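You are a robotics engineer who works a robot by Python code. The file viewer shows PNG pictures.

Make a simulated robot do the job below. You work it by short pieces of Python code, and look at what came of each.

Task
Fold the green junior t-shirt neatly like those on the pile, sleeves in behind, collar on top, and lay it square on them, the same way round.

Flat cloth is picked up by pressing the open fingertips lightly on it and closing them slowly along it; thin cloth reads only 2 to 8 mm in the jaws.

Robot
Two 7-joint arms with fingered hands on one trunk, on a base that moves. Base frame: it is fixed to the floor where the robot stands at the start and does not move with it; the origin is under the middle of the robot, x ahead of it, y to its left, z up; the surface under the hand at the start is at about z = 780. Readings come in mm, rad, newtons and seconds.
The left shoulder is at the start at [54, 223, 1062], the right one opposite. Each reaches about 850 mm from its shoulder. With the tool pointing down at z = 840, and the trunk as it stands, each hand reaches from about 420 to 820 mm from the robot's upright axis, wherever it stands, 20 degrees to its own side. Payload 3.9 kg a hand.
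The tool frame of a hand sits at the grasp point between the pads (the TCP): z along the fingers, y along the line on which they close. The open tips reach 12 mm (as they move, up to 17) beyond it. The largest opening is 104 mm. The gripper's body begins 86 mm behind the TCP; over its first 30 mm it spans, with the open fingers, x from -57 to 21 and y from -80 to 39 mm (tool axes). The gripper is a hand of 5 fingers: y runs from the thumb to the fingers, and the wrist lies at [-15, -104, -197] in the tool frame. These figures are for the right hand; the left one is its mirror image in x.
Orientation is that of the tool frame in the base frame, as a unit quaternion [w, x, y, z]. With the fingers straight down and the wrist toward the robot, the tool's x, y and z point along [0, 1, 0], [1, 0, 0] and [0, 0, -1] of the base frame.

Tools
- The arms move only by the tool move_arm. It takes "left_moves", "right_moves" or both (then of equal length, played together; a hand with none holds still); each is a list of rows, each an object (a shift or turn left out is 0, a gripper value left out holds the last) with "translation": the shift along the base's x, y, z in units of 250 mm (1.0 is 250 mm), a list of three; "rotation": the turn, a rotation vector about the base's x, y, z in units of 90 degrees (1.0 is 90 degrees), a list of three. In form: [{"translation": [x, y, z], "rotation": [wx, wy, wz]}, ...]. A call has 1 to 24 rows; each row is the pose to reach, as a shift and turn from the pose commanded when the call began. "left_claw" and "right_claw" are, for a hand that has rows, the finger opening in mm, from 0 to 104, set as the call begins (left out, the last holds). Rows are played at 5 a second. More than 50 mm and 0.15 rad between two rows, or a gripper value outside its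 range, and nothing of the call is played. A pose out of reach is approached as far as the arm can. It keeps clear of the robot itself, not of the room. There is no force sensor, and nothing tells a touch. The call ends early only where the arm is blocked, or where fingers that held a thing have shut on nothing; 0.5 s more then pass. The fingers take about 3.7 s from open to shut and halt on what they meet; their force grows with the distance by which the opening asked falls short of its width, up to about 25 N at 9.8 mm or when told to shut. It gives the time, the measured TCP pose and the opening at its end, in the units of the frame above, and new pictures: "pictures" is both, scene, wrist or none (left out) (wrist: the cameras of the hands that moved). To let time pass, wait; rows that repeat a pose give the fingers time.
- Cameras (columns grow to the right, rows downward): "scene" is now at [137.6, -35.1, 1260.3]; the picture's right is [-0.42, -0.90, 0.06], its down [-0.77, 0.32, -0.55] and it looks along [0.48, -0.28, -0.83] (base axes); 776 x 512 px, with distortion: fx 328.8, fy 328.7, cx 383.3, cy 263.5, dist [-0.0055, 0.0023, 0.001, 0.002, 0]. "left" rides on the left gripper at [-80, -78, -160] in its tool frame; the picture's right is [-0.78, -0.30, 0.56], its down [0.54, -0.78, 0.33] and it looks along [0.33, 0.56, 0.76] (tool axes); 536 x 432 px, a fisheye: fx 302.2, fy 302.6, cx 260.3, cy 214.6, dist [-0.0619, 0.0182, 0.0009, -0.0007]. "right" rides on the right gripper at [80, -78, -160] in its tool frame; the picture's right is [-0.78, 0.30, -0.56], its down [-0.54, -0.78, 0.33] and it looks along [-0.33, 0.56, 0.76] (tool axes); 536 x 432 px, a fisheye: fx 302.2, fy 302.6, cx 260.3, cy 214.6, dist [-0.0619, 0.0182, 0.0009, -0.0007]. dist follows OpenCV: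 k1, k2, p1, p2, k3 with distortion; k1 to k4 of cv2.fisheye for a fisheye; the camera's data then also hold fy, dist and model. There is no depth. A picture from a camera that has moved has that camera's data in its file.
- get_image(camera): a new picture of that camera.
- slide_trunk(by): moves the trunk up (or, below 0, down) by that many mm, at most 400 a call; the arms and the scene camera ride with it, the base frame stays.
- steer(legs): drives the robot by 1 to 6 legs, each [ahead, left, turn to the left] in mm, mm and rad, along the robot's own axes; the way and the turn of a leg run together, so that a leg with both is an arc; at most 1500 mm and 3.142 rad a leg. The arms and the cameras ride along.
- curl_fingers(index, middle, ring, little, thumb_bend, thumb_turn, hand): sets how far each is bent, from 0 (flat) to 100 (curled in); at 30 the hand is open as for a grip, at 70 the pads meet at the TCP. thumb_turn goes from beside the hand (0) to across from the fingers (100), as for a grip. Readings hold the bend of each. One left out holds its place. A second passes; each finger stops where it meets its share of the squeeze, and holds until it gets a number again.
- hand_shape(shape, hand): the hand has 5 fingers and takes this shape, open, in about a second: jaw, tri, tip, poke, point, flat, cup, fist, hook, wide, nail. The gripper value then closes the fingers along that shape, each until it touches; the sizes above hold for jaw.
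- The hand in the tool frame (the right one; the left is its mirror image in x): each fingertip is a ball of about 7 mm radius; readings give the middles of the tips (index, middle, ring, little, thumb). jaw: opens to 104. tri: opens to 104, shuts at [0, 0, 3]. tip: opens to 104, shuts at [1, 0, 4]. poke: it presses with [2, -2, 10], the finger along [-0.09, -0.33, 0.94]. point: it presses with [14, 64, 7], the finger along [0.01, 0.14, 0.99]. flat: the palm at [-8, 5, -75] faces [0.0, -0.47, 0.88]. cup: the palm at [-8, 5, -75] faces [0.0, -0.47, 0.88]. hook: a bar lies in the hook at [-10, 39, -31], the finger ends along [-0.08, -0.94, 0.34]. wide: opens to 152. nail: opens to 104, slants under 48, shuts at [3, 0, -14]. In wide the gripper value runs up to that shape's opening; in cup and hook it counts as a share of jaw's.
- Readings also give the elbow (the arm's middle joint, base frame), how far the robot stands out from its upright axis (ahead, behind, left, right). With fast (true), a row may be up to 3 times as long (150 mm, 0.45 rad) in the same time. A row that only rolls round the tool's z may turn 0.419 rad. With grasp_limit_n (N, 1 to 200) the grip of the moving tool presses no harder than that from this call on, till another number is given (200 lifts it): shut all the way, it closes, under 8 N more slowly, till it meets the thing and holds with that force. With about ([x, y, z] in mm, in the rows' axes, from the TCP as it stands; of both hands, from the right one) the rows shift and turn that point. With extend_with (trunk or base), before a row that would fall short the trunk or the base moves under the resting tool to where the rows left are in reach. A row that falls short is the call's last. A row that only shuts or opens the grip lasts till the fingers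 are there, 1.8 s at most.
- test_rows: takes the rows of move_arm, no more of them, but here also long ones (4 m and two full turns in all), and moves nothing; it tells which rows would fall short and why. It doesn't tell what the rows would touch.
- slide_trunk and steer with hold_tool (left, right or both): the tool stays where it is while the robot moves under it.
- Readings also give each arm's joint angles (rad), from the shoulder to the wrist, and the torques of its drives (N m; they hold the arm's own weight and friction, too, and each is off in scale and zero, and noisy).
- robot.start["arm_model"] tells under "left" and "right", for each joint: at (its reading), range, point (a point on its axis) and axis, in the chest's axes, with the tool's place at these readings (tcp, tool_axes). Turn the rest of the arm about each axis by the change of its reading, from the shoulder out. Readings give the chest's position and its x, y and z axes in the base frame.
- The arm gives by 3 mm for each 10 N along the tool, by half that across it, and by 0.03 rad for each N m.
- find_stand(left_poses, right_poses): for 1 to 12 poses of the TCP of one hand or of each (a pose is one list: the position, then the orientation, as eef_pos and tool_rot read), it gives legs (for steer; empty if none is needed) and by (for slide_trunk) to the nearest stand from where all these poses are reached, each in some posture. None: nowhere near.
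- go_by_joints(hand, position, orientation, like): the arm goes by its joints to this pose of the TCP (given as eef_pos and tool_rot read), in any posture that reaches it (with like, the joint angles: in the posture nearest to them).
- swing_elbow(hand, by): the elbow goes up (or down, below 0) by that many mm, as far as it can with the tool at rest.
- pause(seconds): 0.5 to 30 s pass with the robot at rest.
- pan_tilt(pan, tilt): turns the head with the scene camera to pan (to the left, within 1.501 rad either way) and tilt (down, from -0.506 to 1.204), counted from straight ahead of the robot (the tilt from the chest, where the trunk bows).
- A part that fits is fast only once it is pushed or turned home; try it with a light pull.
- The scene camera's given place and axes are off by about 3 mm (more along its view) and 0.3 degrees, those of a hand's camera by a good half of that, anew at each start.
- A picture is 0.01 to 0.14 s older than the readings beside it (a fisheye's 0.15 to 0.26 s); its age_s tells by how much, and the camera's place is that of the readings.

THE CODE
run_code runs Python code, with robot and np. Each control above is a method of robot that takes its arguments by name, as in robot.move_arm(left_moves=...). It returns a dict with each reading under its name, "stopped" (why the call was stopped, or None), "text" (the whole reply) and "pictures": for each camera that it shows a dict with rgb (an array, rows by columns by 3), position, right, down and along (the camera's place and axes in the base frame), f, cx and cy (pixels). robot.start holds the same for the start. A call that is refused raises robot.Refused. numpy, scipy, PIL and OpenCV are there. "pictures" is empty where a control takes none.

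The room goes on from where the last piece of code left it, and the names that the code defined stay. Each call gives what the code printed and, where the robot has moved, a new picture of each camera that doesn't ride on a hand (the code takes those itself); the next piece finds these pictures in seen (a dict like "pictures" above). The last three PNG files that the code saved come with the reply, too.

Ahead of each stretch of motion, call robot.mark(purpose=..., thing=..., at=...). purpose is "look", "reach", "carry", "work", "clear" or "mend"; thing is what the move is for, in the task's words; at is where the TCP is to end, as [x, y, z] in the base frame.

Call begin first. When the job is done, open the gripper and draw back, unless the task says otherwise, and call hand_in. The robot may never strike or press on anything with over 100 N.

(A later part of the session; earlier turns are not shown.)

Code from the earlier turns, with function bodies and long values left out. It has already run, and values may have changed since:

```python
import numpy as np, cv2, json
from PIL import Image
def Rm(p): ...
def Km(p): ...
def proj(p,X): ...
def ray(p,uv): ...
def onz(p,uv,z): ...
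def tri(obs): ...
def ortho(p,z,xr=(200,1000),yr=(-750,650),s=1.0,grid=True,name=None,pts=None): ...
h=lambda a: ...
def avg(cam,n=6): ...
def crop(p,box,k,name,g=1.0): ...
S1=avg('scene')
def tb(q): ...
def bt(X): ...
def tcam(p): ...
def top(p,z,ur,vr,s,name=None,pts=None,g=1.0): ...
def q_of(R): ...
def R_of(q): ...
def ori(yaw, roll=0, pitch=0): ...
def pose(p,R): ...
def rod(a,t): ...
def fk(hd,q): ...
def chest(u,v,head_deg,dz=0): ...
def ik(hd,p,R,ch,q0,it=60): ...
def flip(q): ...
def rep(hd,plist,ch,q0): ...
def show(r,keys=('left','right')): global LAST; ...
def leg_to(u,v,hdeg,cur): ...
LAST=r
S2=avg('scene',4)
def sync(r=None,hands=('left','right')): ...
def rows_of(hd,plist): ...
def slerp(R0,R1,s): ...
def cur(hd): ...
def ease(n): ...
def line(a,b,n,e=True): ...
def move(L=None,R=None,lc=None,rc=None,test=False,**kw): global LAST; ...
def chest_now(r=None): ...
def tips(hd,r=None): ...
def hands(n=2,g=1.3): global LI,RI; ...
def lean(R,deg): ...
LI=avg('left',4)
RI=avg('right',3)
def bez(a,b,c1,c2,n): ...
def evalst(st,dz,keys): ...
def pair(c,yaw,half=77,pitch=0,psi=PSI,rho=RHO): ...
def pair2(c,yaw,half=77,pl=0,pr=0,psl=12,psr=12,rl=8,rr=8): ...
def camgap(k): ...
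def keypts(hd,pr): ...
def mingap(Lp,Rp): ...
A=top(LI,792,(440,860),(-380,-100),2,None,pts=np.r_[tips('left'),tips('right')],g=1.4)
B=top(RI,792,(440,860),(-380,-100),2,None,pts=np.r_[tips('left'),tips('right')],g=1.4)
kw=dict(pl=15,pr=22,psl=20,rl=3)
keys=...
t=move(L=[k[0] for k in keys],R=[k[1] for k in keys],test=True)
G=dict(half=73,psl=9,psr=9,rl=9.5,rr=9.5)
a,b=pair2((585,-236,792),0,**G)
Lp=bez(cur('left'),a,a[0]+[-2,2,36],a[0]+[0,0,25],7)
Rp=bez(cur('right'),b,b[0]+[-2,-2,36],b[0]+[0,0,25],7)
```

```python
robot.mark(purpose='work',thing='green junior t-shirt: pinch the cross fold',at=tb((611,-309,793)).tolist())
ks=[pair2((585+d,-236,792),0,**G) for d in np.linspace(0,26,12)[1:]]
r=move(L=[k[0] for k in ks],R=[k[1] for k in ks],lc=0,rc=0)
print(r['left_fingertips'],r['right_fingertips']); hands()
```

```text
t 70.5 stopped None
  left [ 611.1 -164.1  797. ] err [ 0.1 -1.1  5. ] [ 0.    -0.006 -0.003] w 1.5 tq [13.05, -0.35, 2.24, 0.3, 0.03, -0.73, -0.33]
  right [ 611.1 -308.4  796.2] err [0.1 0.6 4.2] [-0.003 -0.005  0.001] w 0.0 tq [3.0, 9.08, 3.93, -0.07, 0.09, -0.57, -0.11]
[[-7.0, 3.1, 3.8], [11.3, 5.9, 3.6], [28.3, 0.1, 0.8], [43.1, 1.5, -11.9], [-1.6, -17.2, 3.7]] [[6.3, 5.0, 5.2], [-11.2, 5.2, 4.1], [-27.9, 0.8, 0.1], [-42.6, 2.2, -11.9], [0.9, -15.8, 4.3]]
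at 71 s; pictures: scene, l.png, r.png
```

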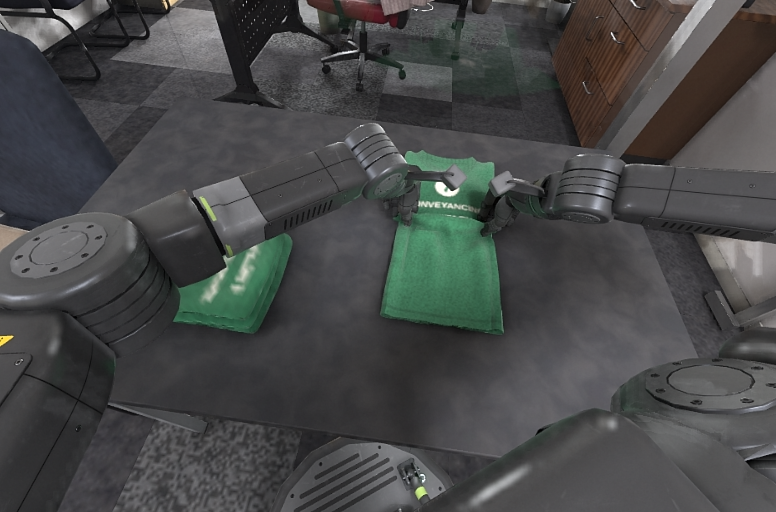

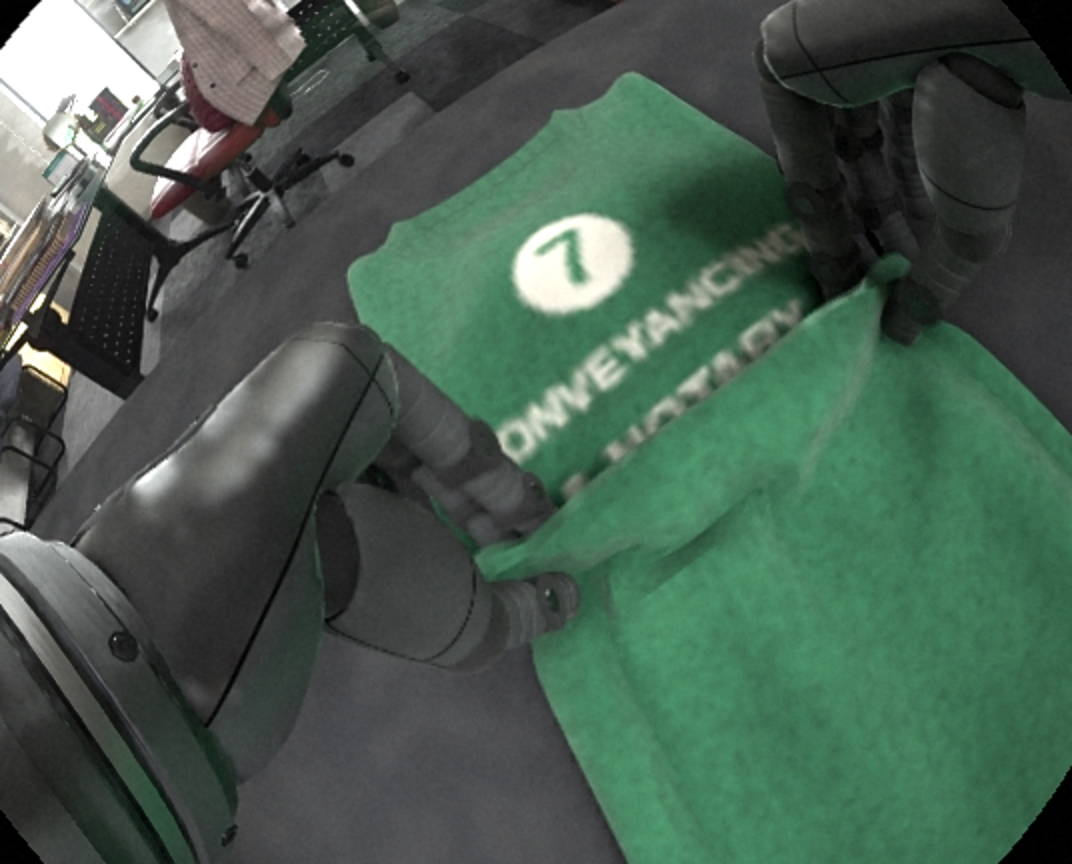

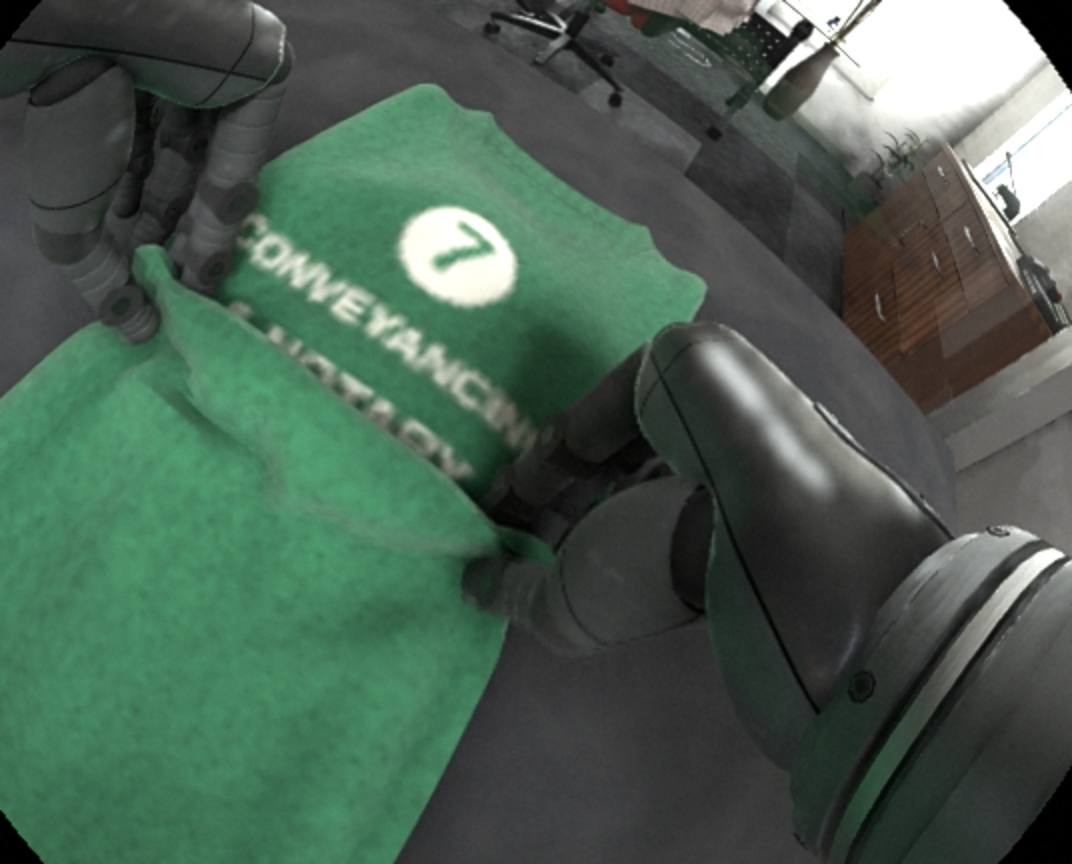

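```python
robot.mark(purpose='work',thing='green junior t-shirt: lift at the cross fold so the halves hang together',at=tb((600,-309,1060)).tolist())
zs=[798,808,822,840,860,880,898,910]
ks=[pair2((611+4*(z-792)/118,-236,z),0,half=73+1.5*min(1,(z-792)/40),psl=9,psr=9,rl=9.5,rr=9.5,pl=4*(z-792)/118,pr=4*(z-792)/118) for z in zs]
t=move(L=[k[0] for k in ks],R=[k[1] for k in ks],test=True)
if 'every row' in t['text']:
    r=move(L=[k[0] for k in ks],R=[k[1] for k in ks]); hands()
```

```text
every row is in reach
left fingertips at the last pose, as now bent (base frame): [[640.0, -26.0, 906.0], [640.0, -9.0, 906.0], [634.0, 9.0, 906.0], [634.0, 26.0, 915.0], [622.0, -21.0, 906.0]]
right fingertips at the last pose, as now bent (base frame): [[671.0, -155.0, 907.0], [678.0, -171.0, 906.0], [678.0, -190.0, 906.0], [687.0, -205.0, 916.0], [657.0, -167.0, 905.0]]
t 73.4 stopped None
  left [ 615.2 -161.4  910. ] err [0.2 0.1 0. ] [ 0.005  0.004 -0.   ] w 0.0 tq [17.27, 0.41, 6.19, 0.0, -0.42, 0.55, -0.12]
  right [ 615.  -310.9  910.3] err [ 0.  -0.4  0.3] [-0.002  0.002  0.002] w 0.0 tq [5.34, 9.24, 7.73, -1.25, -0.5, 0.31, 0.1]
at 74 s; pictures: scene, l.png, r.png
```

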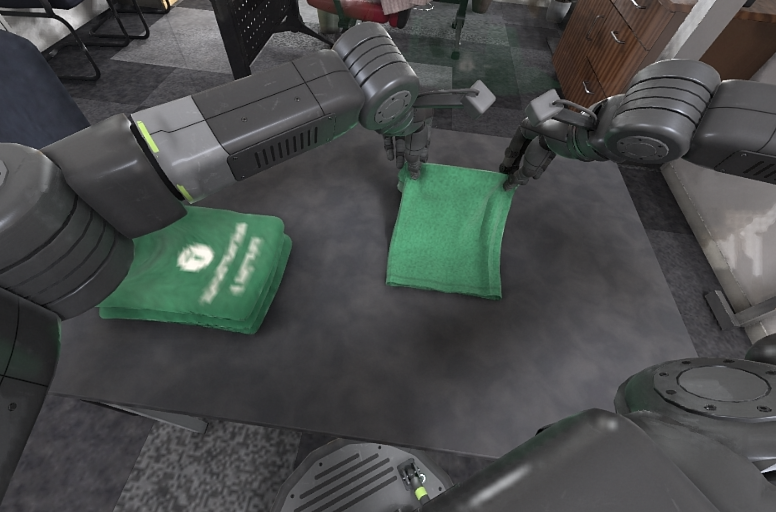

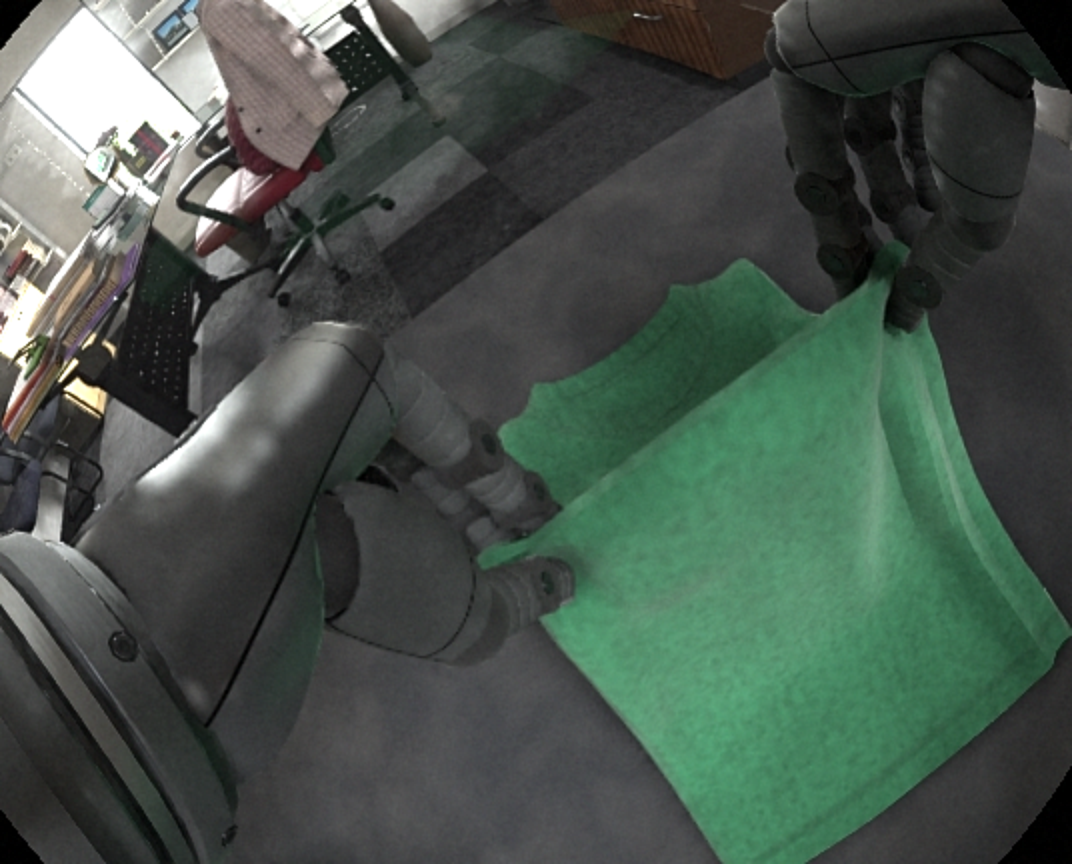

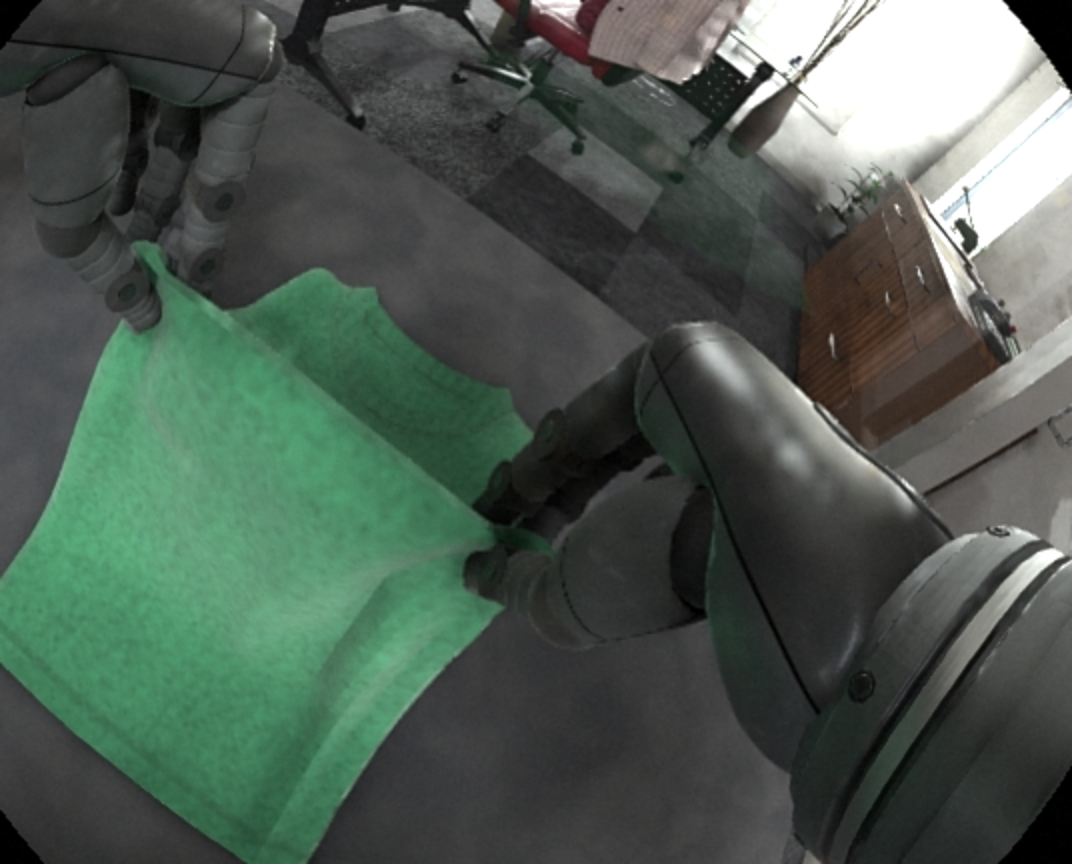

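```python
S3=avg('scene',5)
def whitec(p,box):
    a=p['rgb'][box[1]:box[3],box[0]:box[2]].astype(float); m=(a[...,0]>170)&(a[...,2]>160)
    m=cv2.morphologyEx(m.astype(np.uint8),cv2.MORPH_CLOSE,np.ones((5,5),np.uint8))
    n,l,st,c=cv2.connectedComponentsWithStats(m); i=1+st[1:,4].argmax(); return c[i]+box[:2]
c1=whitec(S1,(270,218,310,256));c2=whitec(S2,(38,256,92,297));c3=whitec(S3,(172,238,217,277))
X,e=tri([(S1,c1),(S2,c2),(S3,c3)]);print(bt(X).round(1),e)
A=top(S3,X[2],(290,580),(0,330),2,g=1.2);B=top(S1,X[2],(290,580),(0,330),2,g=1.2);Image.fromarray(np.hstack([A,B])).save('b.png')
robot.mark(purpose='carry',thing='green junior t-shirt to the pile',at=tb((511,55,850)).tolist())
from scipy.interpolate import PchipInterpolator
#            u    v    z   yaw pl pr psl psr rl rr
KP=np.array([[615,-236,910,0,4,4,9,9,9.5,9.5],[612,-232,1000,0,6,6,9,9,9.5,9.5],[595,-200,1065,8,8,8,10,10,9,9],[550,-50,1095,42,11,14,13,10,7,9],[475,150,1097,76,13,20,16,10,5,9.5],[437,292,1095,90,14,22,17,10,4.5,9.5]])
sd=np.r_[0,np.cumsum(np.linalg.norm(np.diff(KP[:,:3],axis=0),axis=1))]; FP=PchipInterpolator(sd,KP)
def kp(x,half=74.5): return pair2(x[:3],x[3],half,*x[4:])
SM=sd[3]
ks=[kp(FP(s*SM)) for s in ease(18)]
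print([round(camgap(k)) for k in ks])
t=move(L=[k[0] for k in ks],R=[k[1] for k in ks],test=True)
if 'every row' in t['text']:
    r=move(L=[k[0] for k in ks],R=[k[1] for k in ks]); show(r); hands()
```

```text
[427.7 153.8 834.5] [0.8, 0.3, 0.6]
[70, 70, 70, 70, 70, 70, 70, 70, 70, 70, 70, 69, 69, 69, 69, 69, 69, 69]
every row is in reach
left fingertips at the last pose, as now bent (base frame): [[495.0, 116.0, 1091.0], [483.0, 131.0, 1091.0], [468.0, 139.0, 1093.0], [457.0, 151.0, 1104.0], [477.0, 108.0, 1090.0]]
right fingertips at the last pose, as now bent (base frame): [[602.0, 41.0, 1092.0], [619.0, 35.0, 1092.0], [633.0, 21.0, 1092.0], [648.0, 14.0, 1103.0], [601.0, 24.0, 1089.0]]
t 77.7 stopped None
  left [ 500.3    5.5 1094.9] err [ 0.1  0.1 -0.1] [0.005 0.001 0.002] w 0.0 tq [15.05, 2.42, 5.22, -3.7, -0.77, -0.07, -0.15]
  right [ 599.2 -104.8 1095.1] err [-0.7  0.6  0.1] [-0.003  0.003 -0.001] w 0.0 tq [9.77, 7.19, 7.42, -4.37, -0.16, 0.86, 0.03]
t 77.7 stopped None
left tcp(uvz) [ 500.3    5.5 1094.9] w 0.0 q [2.327, 0.152, -1.559, 1.688, 1.347, -1.466, 1.536] tq [15.05, 2.42, 5.22, -3.7, -0.77, -0.07, -0.15]
right tcp(uvz) [ 599.2 -104.8 1095.1] w 0.0 q [-0.159, 2.175, 0.634, 1.922, 1.977, -0.721, 0.421] tq [9.77, 7.19, 7.42, -4.37, -0.16, 0.86, 0.03]
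at 78 s; pictures: scene, b.png, l.png, r.png
```

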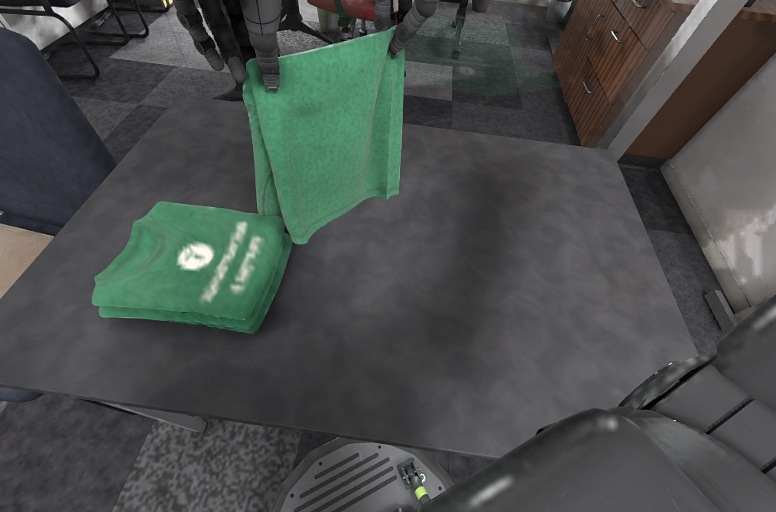

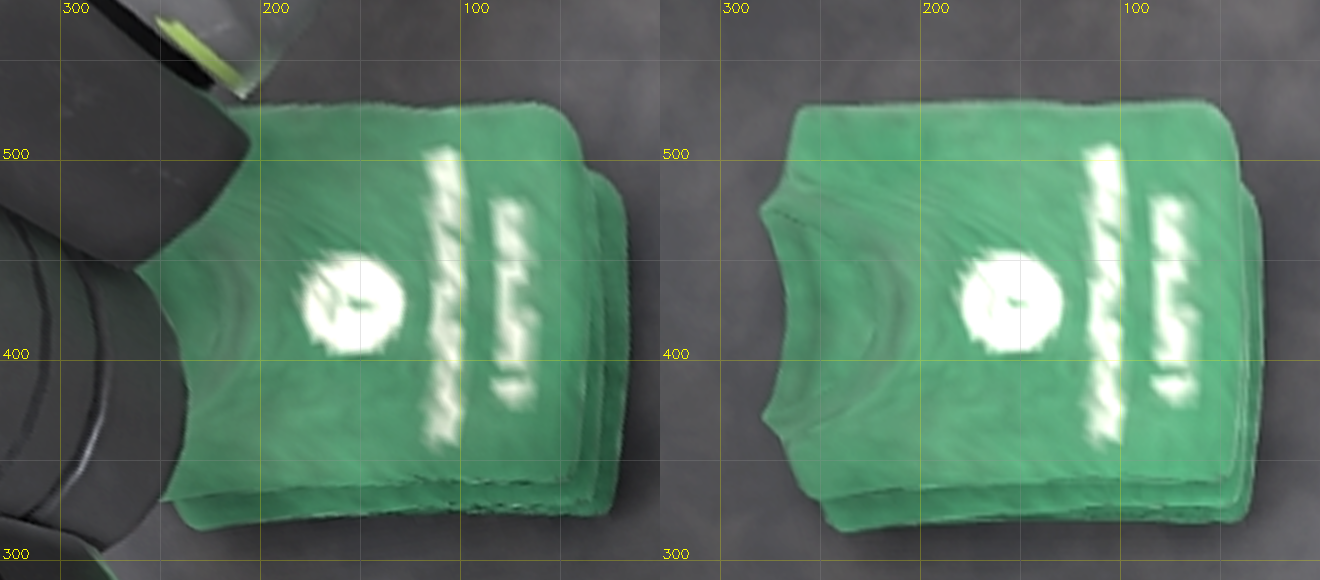

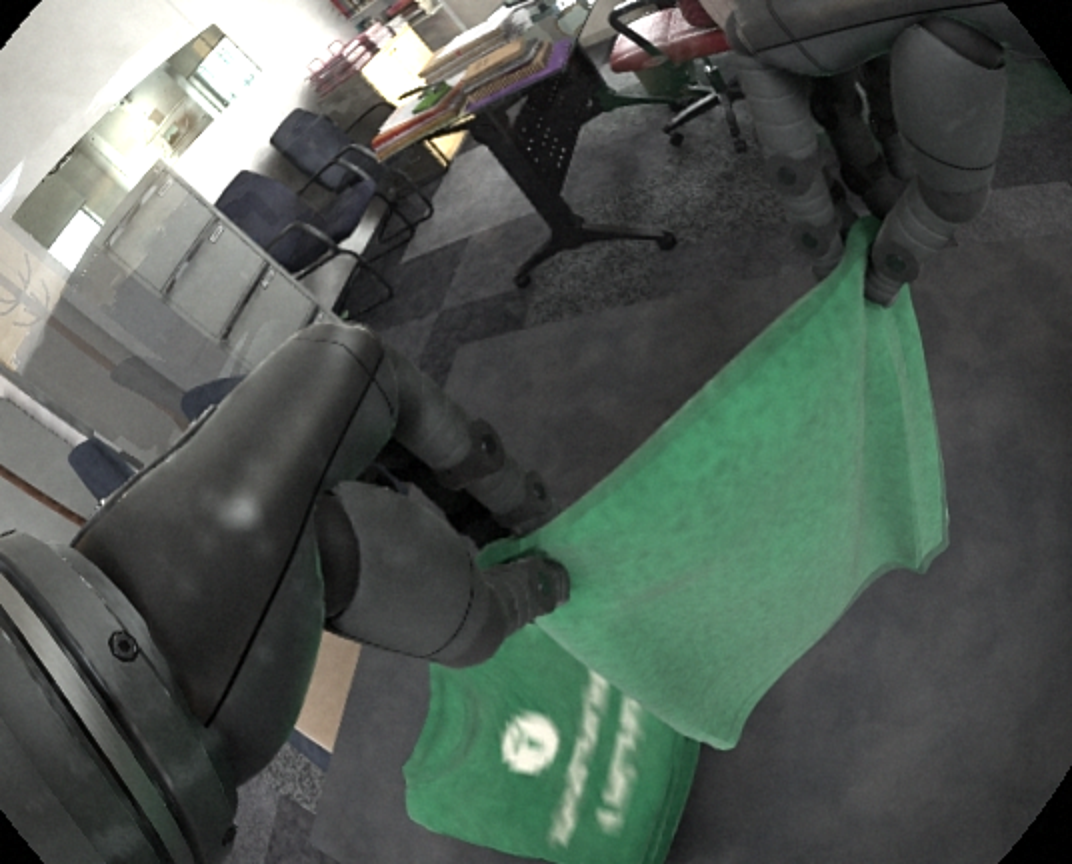

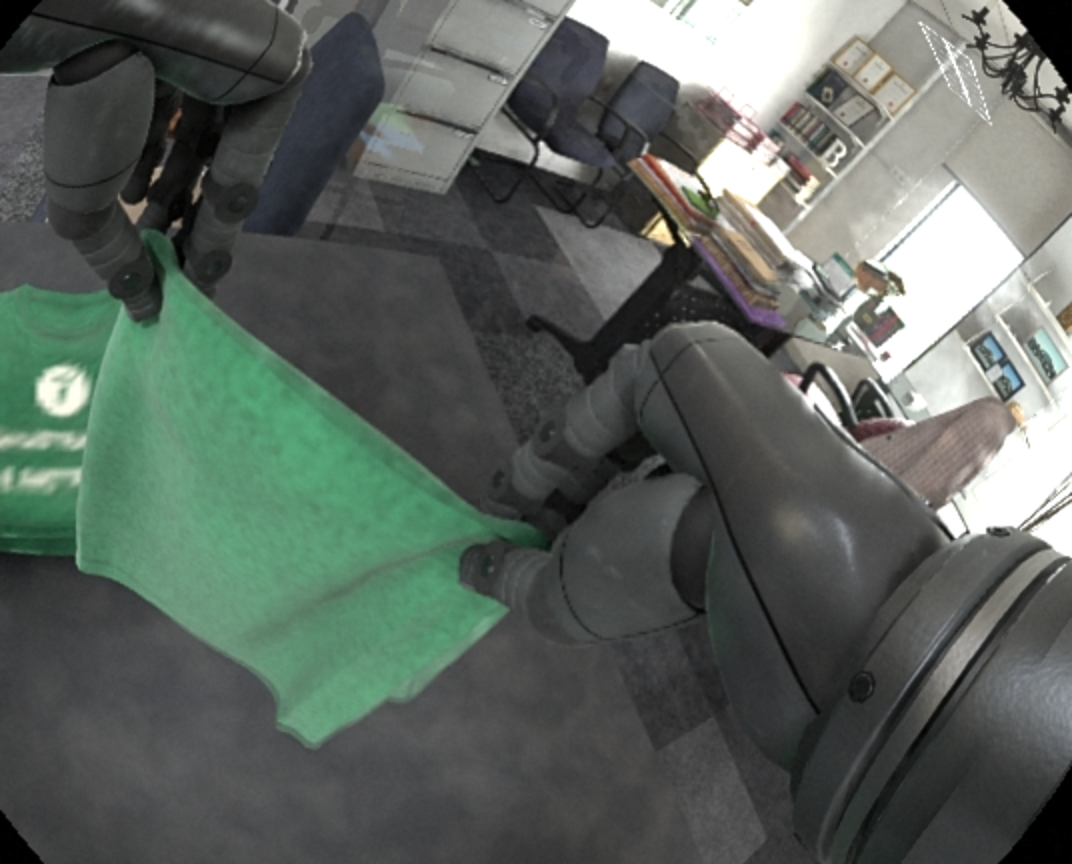

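```python
S4=avg('scene',5)
crop(S4,(230,10,420,260),5,'c.png',1.4)
for n,obs in dict(hemL=[(S4,(300,243)),(LI,h((730,748))),(RI,h((82,570)))],hemR=[(S4,(398,194)),(LI,h((945,547))),(RI,h((313,748)))]).items():
    X,e=tri(obs);print(n,bt(X).round(1),e)
A=top(S4,832,(290,580),(0,330),3,'b.png',g=1.2)
for n,obs in dict(tipN=[(S4,(95,279)),(S1,(202.7,269.5))],tipF=[(S4,(132,220.5)),(S1,(220.3,214.6))],cF=[(S4,(158,202)),(S1,(240,191))]).items():
    X,e=tri(obs);print(n,bt(X).round(1),e)
```

```text
hemL [450.6  -9.5 873.1] [2.3, 2.4, 2.1]
hemR [ 573.7 -139.8  875.4] [2.1, 2.6, 2.2]
tipN [374.6 285.  823.9] [2.1, 2.1]
tipF [479.9 284.4 829.5] [0.6, 0.6]
cF [514.9 251.4 845.4] [1.3, 1.3]
at 79 s; pictures: c.png, b.png
```

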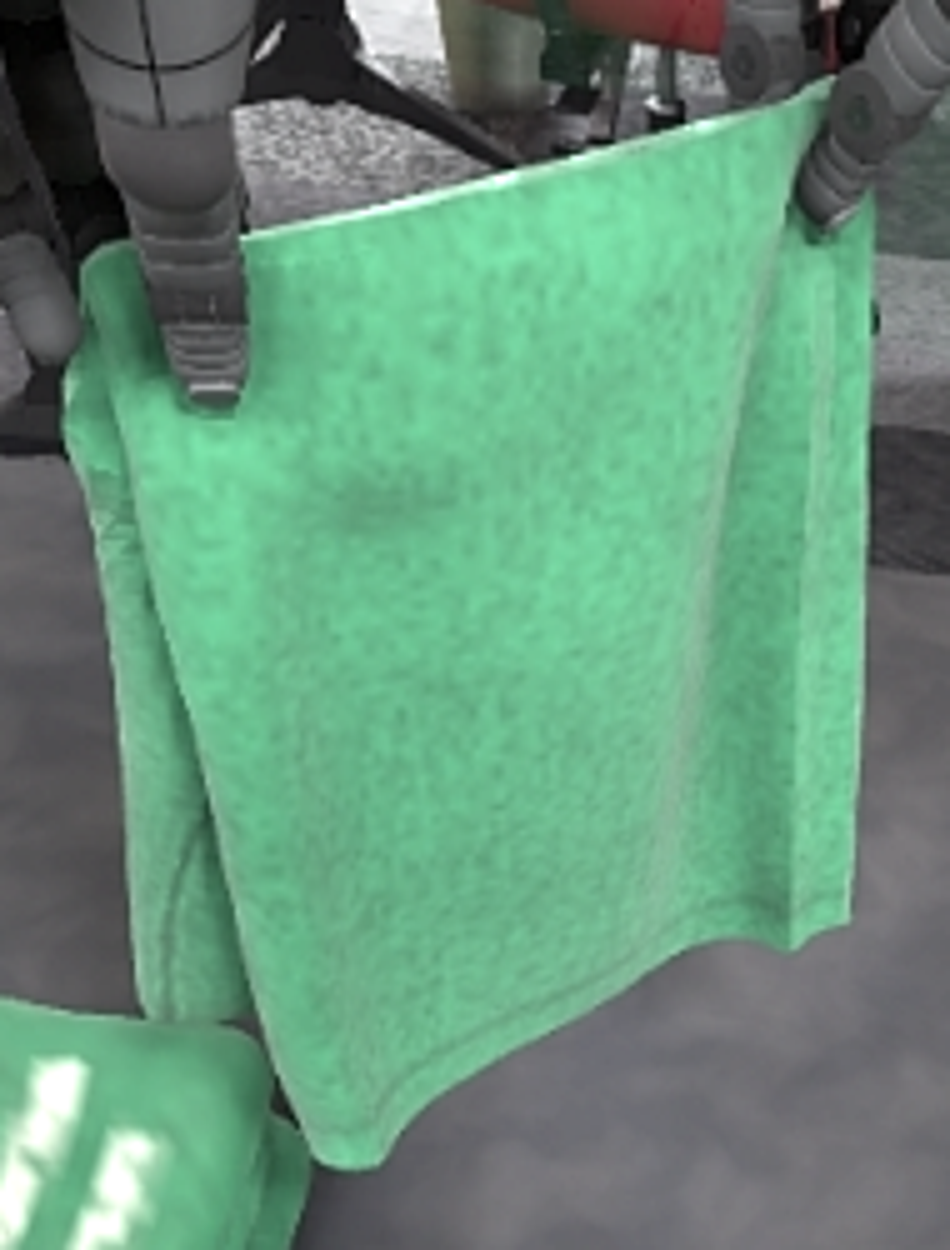

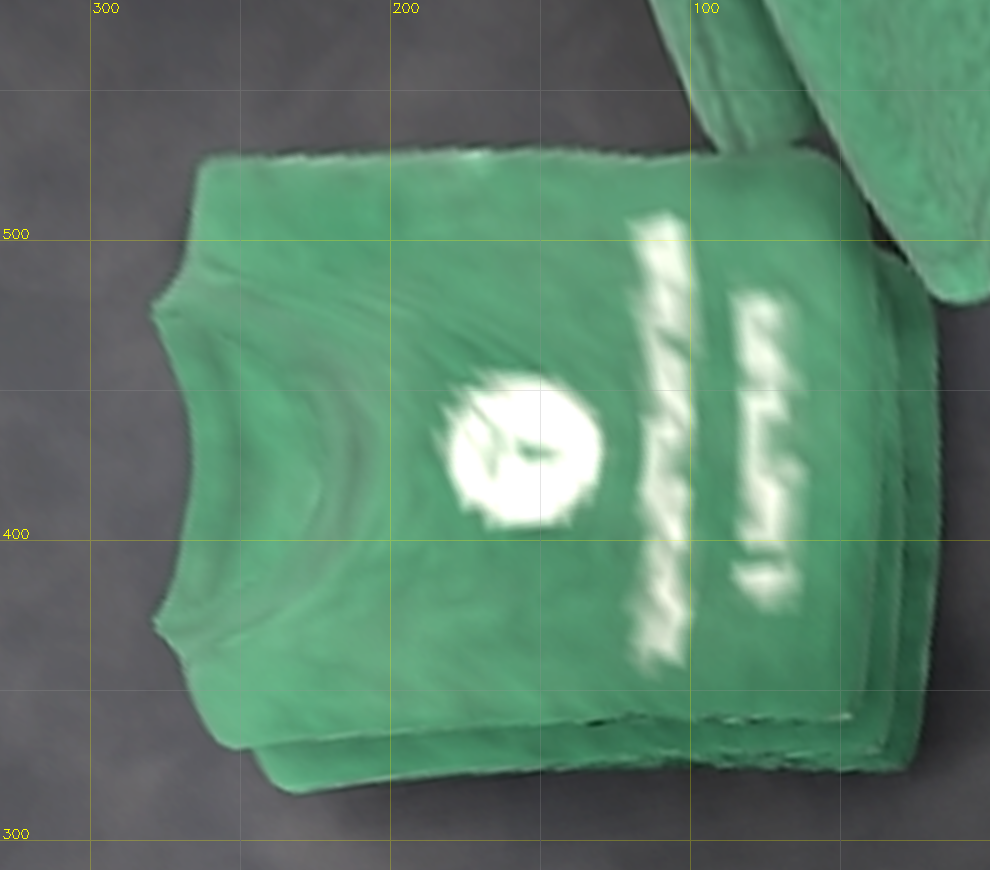

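```python
def onplane(p,uv,n,d):
    v=bt(ray(p,uv))[0];o=bt(p['position']);t=(d-o@n)/(v@n);return o+t*v
f=np.array([np.cos(np.radians(42)),np.sin(np.radians(42)),0]);l=np.array([-f[1],f[0],0]);c=np.array([550,-50,1095.])
for uv in ((258,212),(256,170),(243,90)):
    X=onplane(S4,uv,l,c@l+92); print(uv,round((X-c)@f),round(X[2]))
x0=KP[3]
for vend,pl,pr in ((330,20,30),(345,25,35)):
    KP2=np.array([x0,[480,150,1100,76,(11+pl)/2+2,(14+pr)/2+3,16,10,5,9.5],[433,vend,1090,91,pl,pr,17,10,4.5,9.5],[433,vend-10,1055,91,pl,pr,17,10,4.5,9.5],[434,200,985,91,pl,pr,17,10,4.5,9.5],[435,60,860,91,16,25,17,10,4.5,9.5],[435,35,900,91,14,22,17,10,4.5,9.5]])
    ks=[kp(x) for x in KP2[1:]]; print([round(camgap(k)) for k in ks])
    t=move(L=[k[0] for k in ks],R=[k[1] for k in ks],test=True)
    ch=chest_now()
    print(rep('left',[k[0] for k in ks],ch,LAST['left_joint angles']));print(rep('right',[k[1] for k in ks],ch,LAST['right_joint angles']))
```

```text
(258, 212) 249 660
(256, 170) 120 883
(243, 90) 51 1049
[71, 73, 73, 73, 72, 71]
right hand would fall short: row 2, 3, 4, 5 (row 2: joint 2 at its end (1 is at the shoulder); short by 203.0 mm and 0.279 rad; another posture of the arm reaches the last pose; with extend_with the robot looks for a place from which the rows are in reach)
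left fingertips at the last pose, as now bent (base frame): [[351.0, 119.0, 896.0], [332.0, 122.0, 897.0], [316.0, 116.0, 900.0], [301.0, 116.0, 912.0], [343.0, 102.0, 894.0]]
right fingertips at the last pose, as now bent (base frame): [[477.0, 153.0, 898.0], [493.0, 161.0, 898.0], [513.0, 162.0, 897.0], [528.0, 167.0, 909.0], [488.0, 140.0, 893.0]]
[0, 0, 0, 0, 0, 0] j6:0.27 j6:0.19 j6:0.19 j6:0.21 j7:0.23 j2:0.28 q=[2.4, -0.1, -2.0, 2.0, 1.6, -1.7, 2.7] el=[225.0, 129.0, 1246.0]
[15, 432, 404, 151, 64, 5] j2:0.02 j1:0.02 j1:0.02 j1:0.02 j1:0.02 j1:0.02 q=[-1.1, 2.3, 1.1, 1.8, 2.6, -0.5, -0.9] el=[525.0, -411.0, 1120.0]
[71, 73, 73, 73, 72, 71]
right hand would fall short: row 2, 3, 4, 5 (row 2: joint 2 at its end (1 is at the shoulder); short by 209.0 mm and 0.279 rad; another posture of the arm reaches the last pose; with extend_with the robot looks for a place from which the rows are in reach)
left fingertips at the last pose, as now bent (base frame): [[351.0, 119.0, 896.0], [332.0, 122.0, 897.0], [316.0, 116.0, 900.0], [301.0, 116.0, 912.0], [343.0, 102.0, 894.0]]
right fingertips at the last pose, as now bent (base frame): [[477.0, 153.0, 898.0], [493.0, 161.0, 898.0], [513.0, 162.0, 897.0], [528.0, 167.0, 909.0], [488.0, 140.0, 893.0]]
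[0, 0, 0, 0, 0, 0] j6:0.26 j6:0.18 j6:0.17 j6:0.19 j7:0.23 j2:0.28 q=[2.4, -0.1, -2.0, 2.0, 1.6, -1.7, 2.7] el=[225.0, 129.0, 1246.0]
[0, 441, 416, 141, 64, 5] j2:0.02 j1:0.02 j1:0.02 j1:0.02 j1:0.02 j1:0.02 q=[-1.1, 2.3, 1.1, 1.8, 2.6, -0.5, -0.9] el=[525.0, -411.0, 1120.0]
at 79 s; pictures: scene
```

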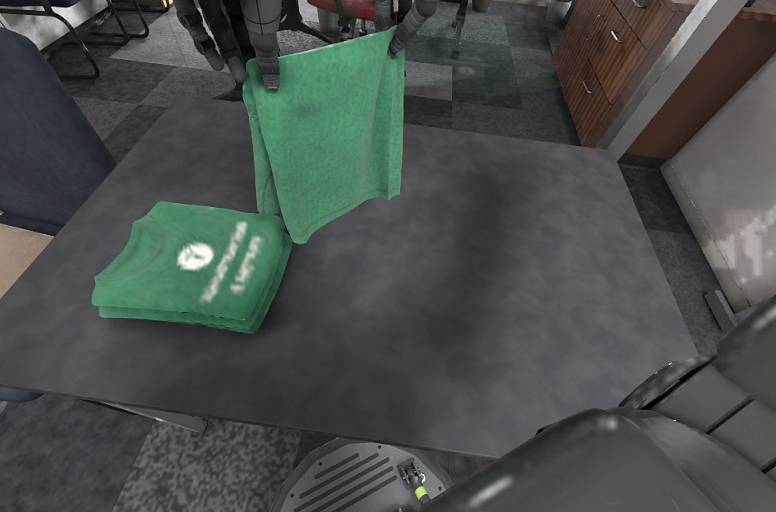

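```python
ch=chest_now(); qn=np.array(LAST['right_joint angles'])
x,Rx,pts_,axs_=fk('right',qn); Sh=pts_[1]; Wr=pts_[5]
print('model err',(ch[0]+ch[1]@x-LAST['right_eef_pos']).round(1),'wrist rel',(Wr-Sh).round(),'upper axis',axs_[2].round(2),bt(LAST['right_elbow']))
WT=Rx.T@(Wr-x); print(WT)
tab=[]
for j4 in np.linspace(0.05,2.5,60):
    q=qn.copy();q[3]=j4;_,_,p_,a_=fk('right',q);d=p_[5]-p_[1];tab.append((np.linalg.norm(d),np.degrees(np.arccos(abs(1)*d@a_[2]/np.linalg.norm(d)))))
tab=np.array(tab)[::-1]
def gfun(pr,ch):
    w=ch[1].T@(tb(pr[0])+pr[1]@WT-ch[0])-Sh; D=np.linalg.norm(w)
    return round(float(np.degrees(np.arccos(-w[1]/D))-np.interp(D,tab[:,0],tab[:,1])),1),w.round()
print('now',gfun(cur('right'),ch))
for c_,yaw in (((550,-50,1095),42),((550,-50,1060),42),((550,-90,1060),42),((560,-120,1060),35),((580,-160,1060),25),((520,-80,1060),55)):
    print(c_,yaw,[(pr,rr,gfun(pair2(c_,yaw,74.5,11,pr,13,10,7,rr)[1],ch)[0]) for pr,rr in ((14,9),(30,9),(45,9),(30,25),(14,35))])
```

```text
model err [-2.4 -0.1  1.4] wrist rel [293. -95. 247.] upper axis [ 0.09 -0.82  0.56] [ 414.51706725 -520.58870613 1244.        ]
[ -14.93339922 -104.47685262 -197.26696626]
now (23.7, array([294., -98., 245.]))
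(550, -50, 1095) 42 [(14, 9, 23.7), (30, 9, 15.2), (45, 9, 8.4), (30, 25, 12.4), (14, 35, 18.9)]
(550, -50, 1060) 42 [(14, 9, 21.4), (30, 9, 13.1), (45, 9, 6.8), (30, 25, 10.4), (14, 35, 16.9)]
(550, -90, 1060) 42 [(14, 9, 14.8), (30, 9, 5.8), (45, 9, -1.3), (30, 25, 4.0), (14, 35, 11.2)]
(560, -120, 1060) 35 [(14, 9, 9.7), (30, 9, 0.5), (45, 9, -6.8), (30, 25, -2.3), (14, 35, 4.6)]
(580, -160, 1060) 25 [(14, 9, 3.9), (30, 9, -5.1), (45, 9, -12.8), (30, 25, -9.4), (14, 35, -3.1)]
(520, -80, 1060) 55 [(14, 9, 17.6), (30, 9, 8.1), (45, 9, 1.0), (30, 25, 8.9), (14, 35, 17.3)]
at 79 s; pictures: none, as the robot has not moved
```

```python
TAIL=np.array([[530,-10,1095,52,13,35,14,10,6,9.5],[480,150,1100,76,17,32,16,10,5,9.5],[433,330,1090,91,20,30,17,10,4.5,9.5],[434,200,985,91,20,30,17,10,4.5,9.5],[435,60,860,91,16,25,17,10,4.5,9.5]])
for Pq in ([550,-90,1060,42,15,45,13,10,7,9],[560,-120,1060,35,15,40,13,10,7,9],[580,-160,1060,25,15,40,13,10,7,15],[550,-170,1060,35,15,45,13,10,7,15],[560,-230,1060,20,15,45,13,10,7,15]):
    ks=[kp(np.array(x,float)) for x in [Pq]+TAIL.tolist()]
    r_=robot.test_rows(left_moves=rows_of('left',[k[0] for k in ks]),right_moves=rows_of('right',[k[1] for k in ks]))
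    print(Pq,gfun(ks[0][1],ch)[0],r_['text'].split('\n')[0][:260])
print({k:v for k,v in r_.items() if k not in('text','pictures')})
```

```text
[550, -90, 1060, 42, 15, 45, 13, 10, 7, 9] -1.3 every row is in reach
[560, -120, 1060, 35, 15, 40, 13, 10, 7, 9] -4.6 every row is in reach
[580, -160, 1060, 25, 15, 40, 13, 10, 7, 15] -12.3 every row is in reach
[550, -170, 1060, 35, 15, 45, 13, 10, 7, 15] -18.1 every row is in reach
[560, -230, 1060, 20, 15, 45, 13, 10, 7, 15] -30.1 every row is in reach
{'stopped': None, 'every row is in reach': '', 'left fingertips at the last pose, as now bent (base frame)': [[345.0, 143.0, 856.0], [326.0, 146.0, 858.0], [310.0, 140.0, 860.0], [295.0, 140.0, 872.0], [337.0, 127.0, 854.0]], 'right fingertips at the last pose, as now bent (base frame)': [[472.0, 178.0, 859.0], [488.0, 185.0, 858.0], [508.0, 186.0, 857.0], [523.0, 191.0, 869.0], [482.0, 165.0, 852.0]]}
at 79 s; pictures: scene
```

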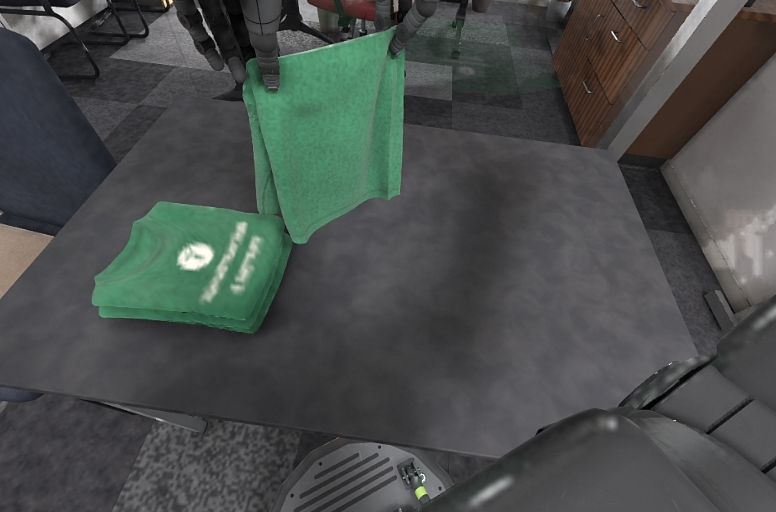

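```python
XP=np.array([555,-105,1065,41,20,43,13,10,7,9.])
ks=[kp(x0*(1-s)+XP*s) for s in ease(8)]
print(gfun(ks[-1][1],ch),[round(camgap(k)) for k in ks],mingap([k[0] for k in ks],[k[1] for k in ks]))
tl=ks+[kp(x) for x in TAIL]
t=move(L=[k[0] for k in tl],R=[k[1] for k in tl],test=True)
if 'every row' in t['text']:
    robot.mark(purpose='carry',thing='green junior t-shirt to the pile (right elbow brought down on the way)',at=tb(ks[-1][1][0]).tolist())
    r=move(L=[k[0] for k in ks],R=[k[1] for k in ks]); show(r); print(bt(r['right_elbow']))
    tl=[kp(x) for x in TAIL]
    t=move(L=[k[0] for k in tl],R=[k[1] for k in tl],test=True)
```

```text
(-2.9, array([ 224., -154.,  115.])) [70, 71, 74, 79, 85, 91, 96, 100] [69, 71, 74, 79, 84, 90, 95, 99]
every row is in reach
left fingertips at the last pose, as now bent (base frame): [[345.0, 143.0, 856.0], [326.0, 146.0, 858.0], [310.0, 140.0, 860.0], [295.0, 140.0, 872.0], [337.0, 127.0, 854.0]]
right fingertips at the last pose, as now bent (base frame): [[472.0, 178.0, 859.0], [488.0, 185.0, 858.0], [508.0, 186.0, 857.0], [523.0, 191.0, 869.0], [482.0, 165.0, 852.0]]
t 81.4 stopped None
  left [ 505.9  -48.  1064.9] err [-0.3  0.7 -0.1] [-0.     0.003  0.003] w 0.0 tq [13.76, 3.88, 5.27, -3.58, -0.95, -0.26, -0.12]
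  right [ 603.3 -160.9 1065.3] err [-0.6  0.3  0.3] [-0.006  0.004 -0.006] w 0.0 tq [6.6, 10.88, 7.58, -1.38, -0.38, 1.03, 0.03]
t 81.4 stopped None
left tcp(uvz) [ 505.9  -48.  1064.9] w 0.0 q [2.34, 0.0, -1.625, 1.766, 1.183, -1.48, 1.749] tq [13.76, 3.88, 5.27, -3.58, -0.95, -0.26, -0.12]
right tcp(uvz) [ 603.3 -160.9 1065.3] w 0.0 q [0.166, 1.443, 0.38, 2.307, 1.145, -0.681, 0.562] tq [6.6, 10.88, 7.58, -1.38, -0.38, 1.03, 0.03]
[ 401.46739908 -603.7854979  1030.        ]
every row is in reach
left fingertips at the last pose, as now bent (base frame): [[345.0, 143.0, 856.0], [326.0, 146.0, 858.0], [310.0, 140.0, 860.0], [295.0, 140.0, 872.0], [337.0, 127.0, 854.0]]
right fingertips at the last pose, as now bent (base frame): [[471.0, 179.0, 859.0], [487.0, 187.0, 858.0], [508.0, 186.0, 857.0], [523.0, 191.0, 869.0], [482.0, 166.0, 853.0]]
at 82 s; pictures: scene
```

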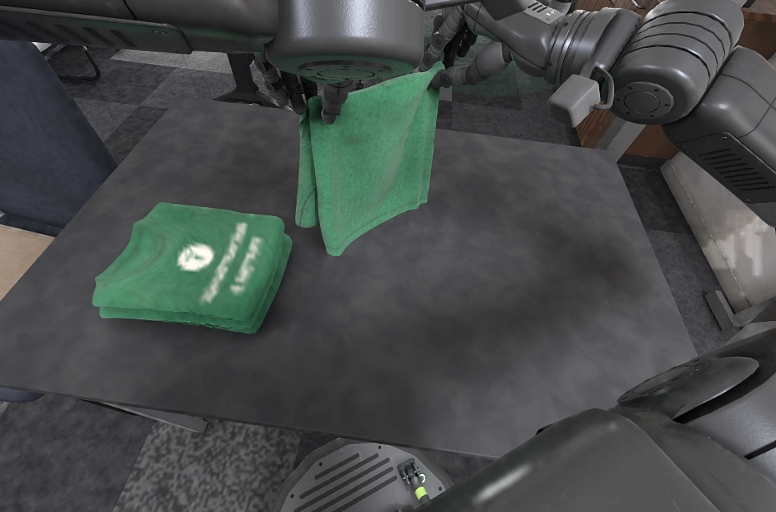

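```python
KP=np.array([XP,[535,-20,1098,52,19,42,14,10,6,9.5],[475,150,1102,76,19,37,16,10,5,9.5],[431,332,1095,91,20,32,17,10,4.5,9.5]])
sd=np.r_[0,np.cumsum(np.linalg.norm(np.diff(KP[:,:3],axis=0),axis=1))]; FP=PchipInterpolator(sd,KP)
tt=np.arange(1,25)/24; ss=0.3*tt+0.7*(0.5-0.5*np.cos(np.pi*tt))
ks=[kp(FP(s*sd[-1])) for s in ss]
t=move(L=[k[0] for k in ks],R=[k[1] for k in ks],test=True)
if 'every row' in t['text']:
    robot.mark(purpose='carry',thing='green junior t-shirt to the pile',at=tb(ks[-1][1][0]).tolist())
    r=move(L=[k[0] for k in ks],R=[k[1] for k in ks]); show(r); hands()
```

```text
every row is in reach
left fingertips at the last pose, as now bent (base frame): [[280.0, 408.0, 1091.0], [261.0, 410.0, 1094.0], [245.0, 404.0, 1096.0], [230.0, 403.0, 1108.0], [272.0, 392.0, 1088.0]]
right fingertips at the last pose, as now bent (base frame): [[406.0, 443.0, 1095.0], [422.0, 451.0, 1094.0], [442.0, 451.0, 1093.0], [458.0, 454.0, 1105.0], [416.0, 430.0, 1087.0]]
t 89.1 stopped None
  left [ 357.   330.5 1095.2] err [ 0.5 -0.2  0.2] [ 0.002  0.002 -0.001] w 0.0 tq [13.52, -2.99, 5.42, -2.93, -0.86, -0.36, -0.11]
  right [ 505.2  336.3 1095.8] err [-0.3  3.   0.8] [-0.006 -0.001 -0.   ] w 0.0 tq [20.61, 2.22, 3.21, 3.04, 0.59, 0.89, 0.05]
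t 89.1 stopped None
left tcp(uvz) [ 357.   330.5 1095.2] w 0.0 q [2.498, 0.693, -1.962, 1.89, 1.197, -1.742, 1.691] tq [13.52, -2.99, 5.42, -2.93, -0.86, -0.36, -0.11]
right tcp(uvz) [ 505.2  336.3 1095.8] w 0.0 q [1.862, -0.253, -0.838, 0.297, 1.791, -1.037, -0.833] tq [20.61, 2.22, 3.21, 3.04, 0.59, 0.89, 0.05]
at 90 s; pictures: scene, l.png, r.png
```

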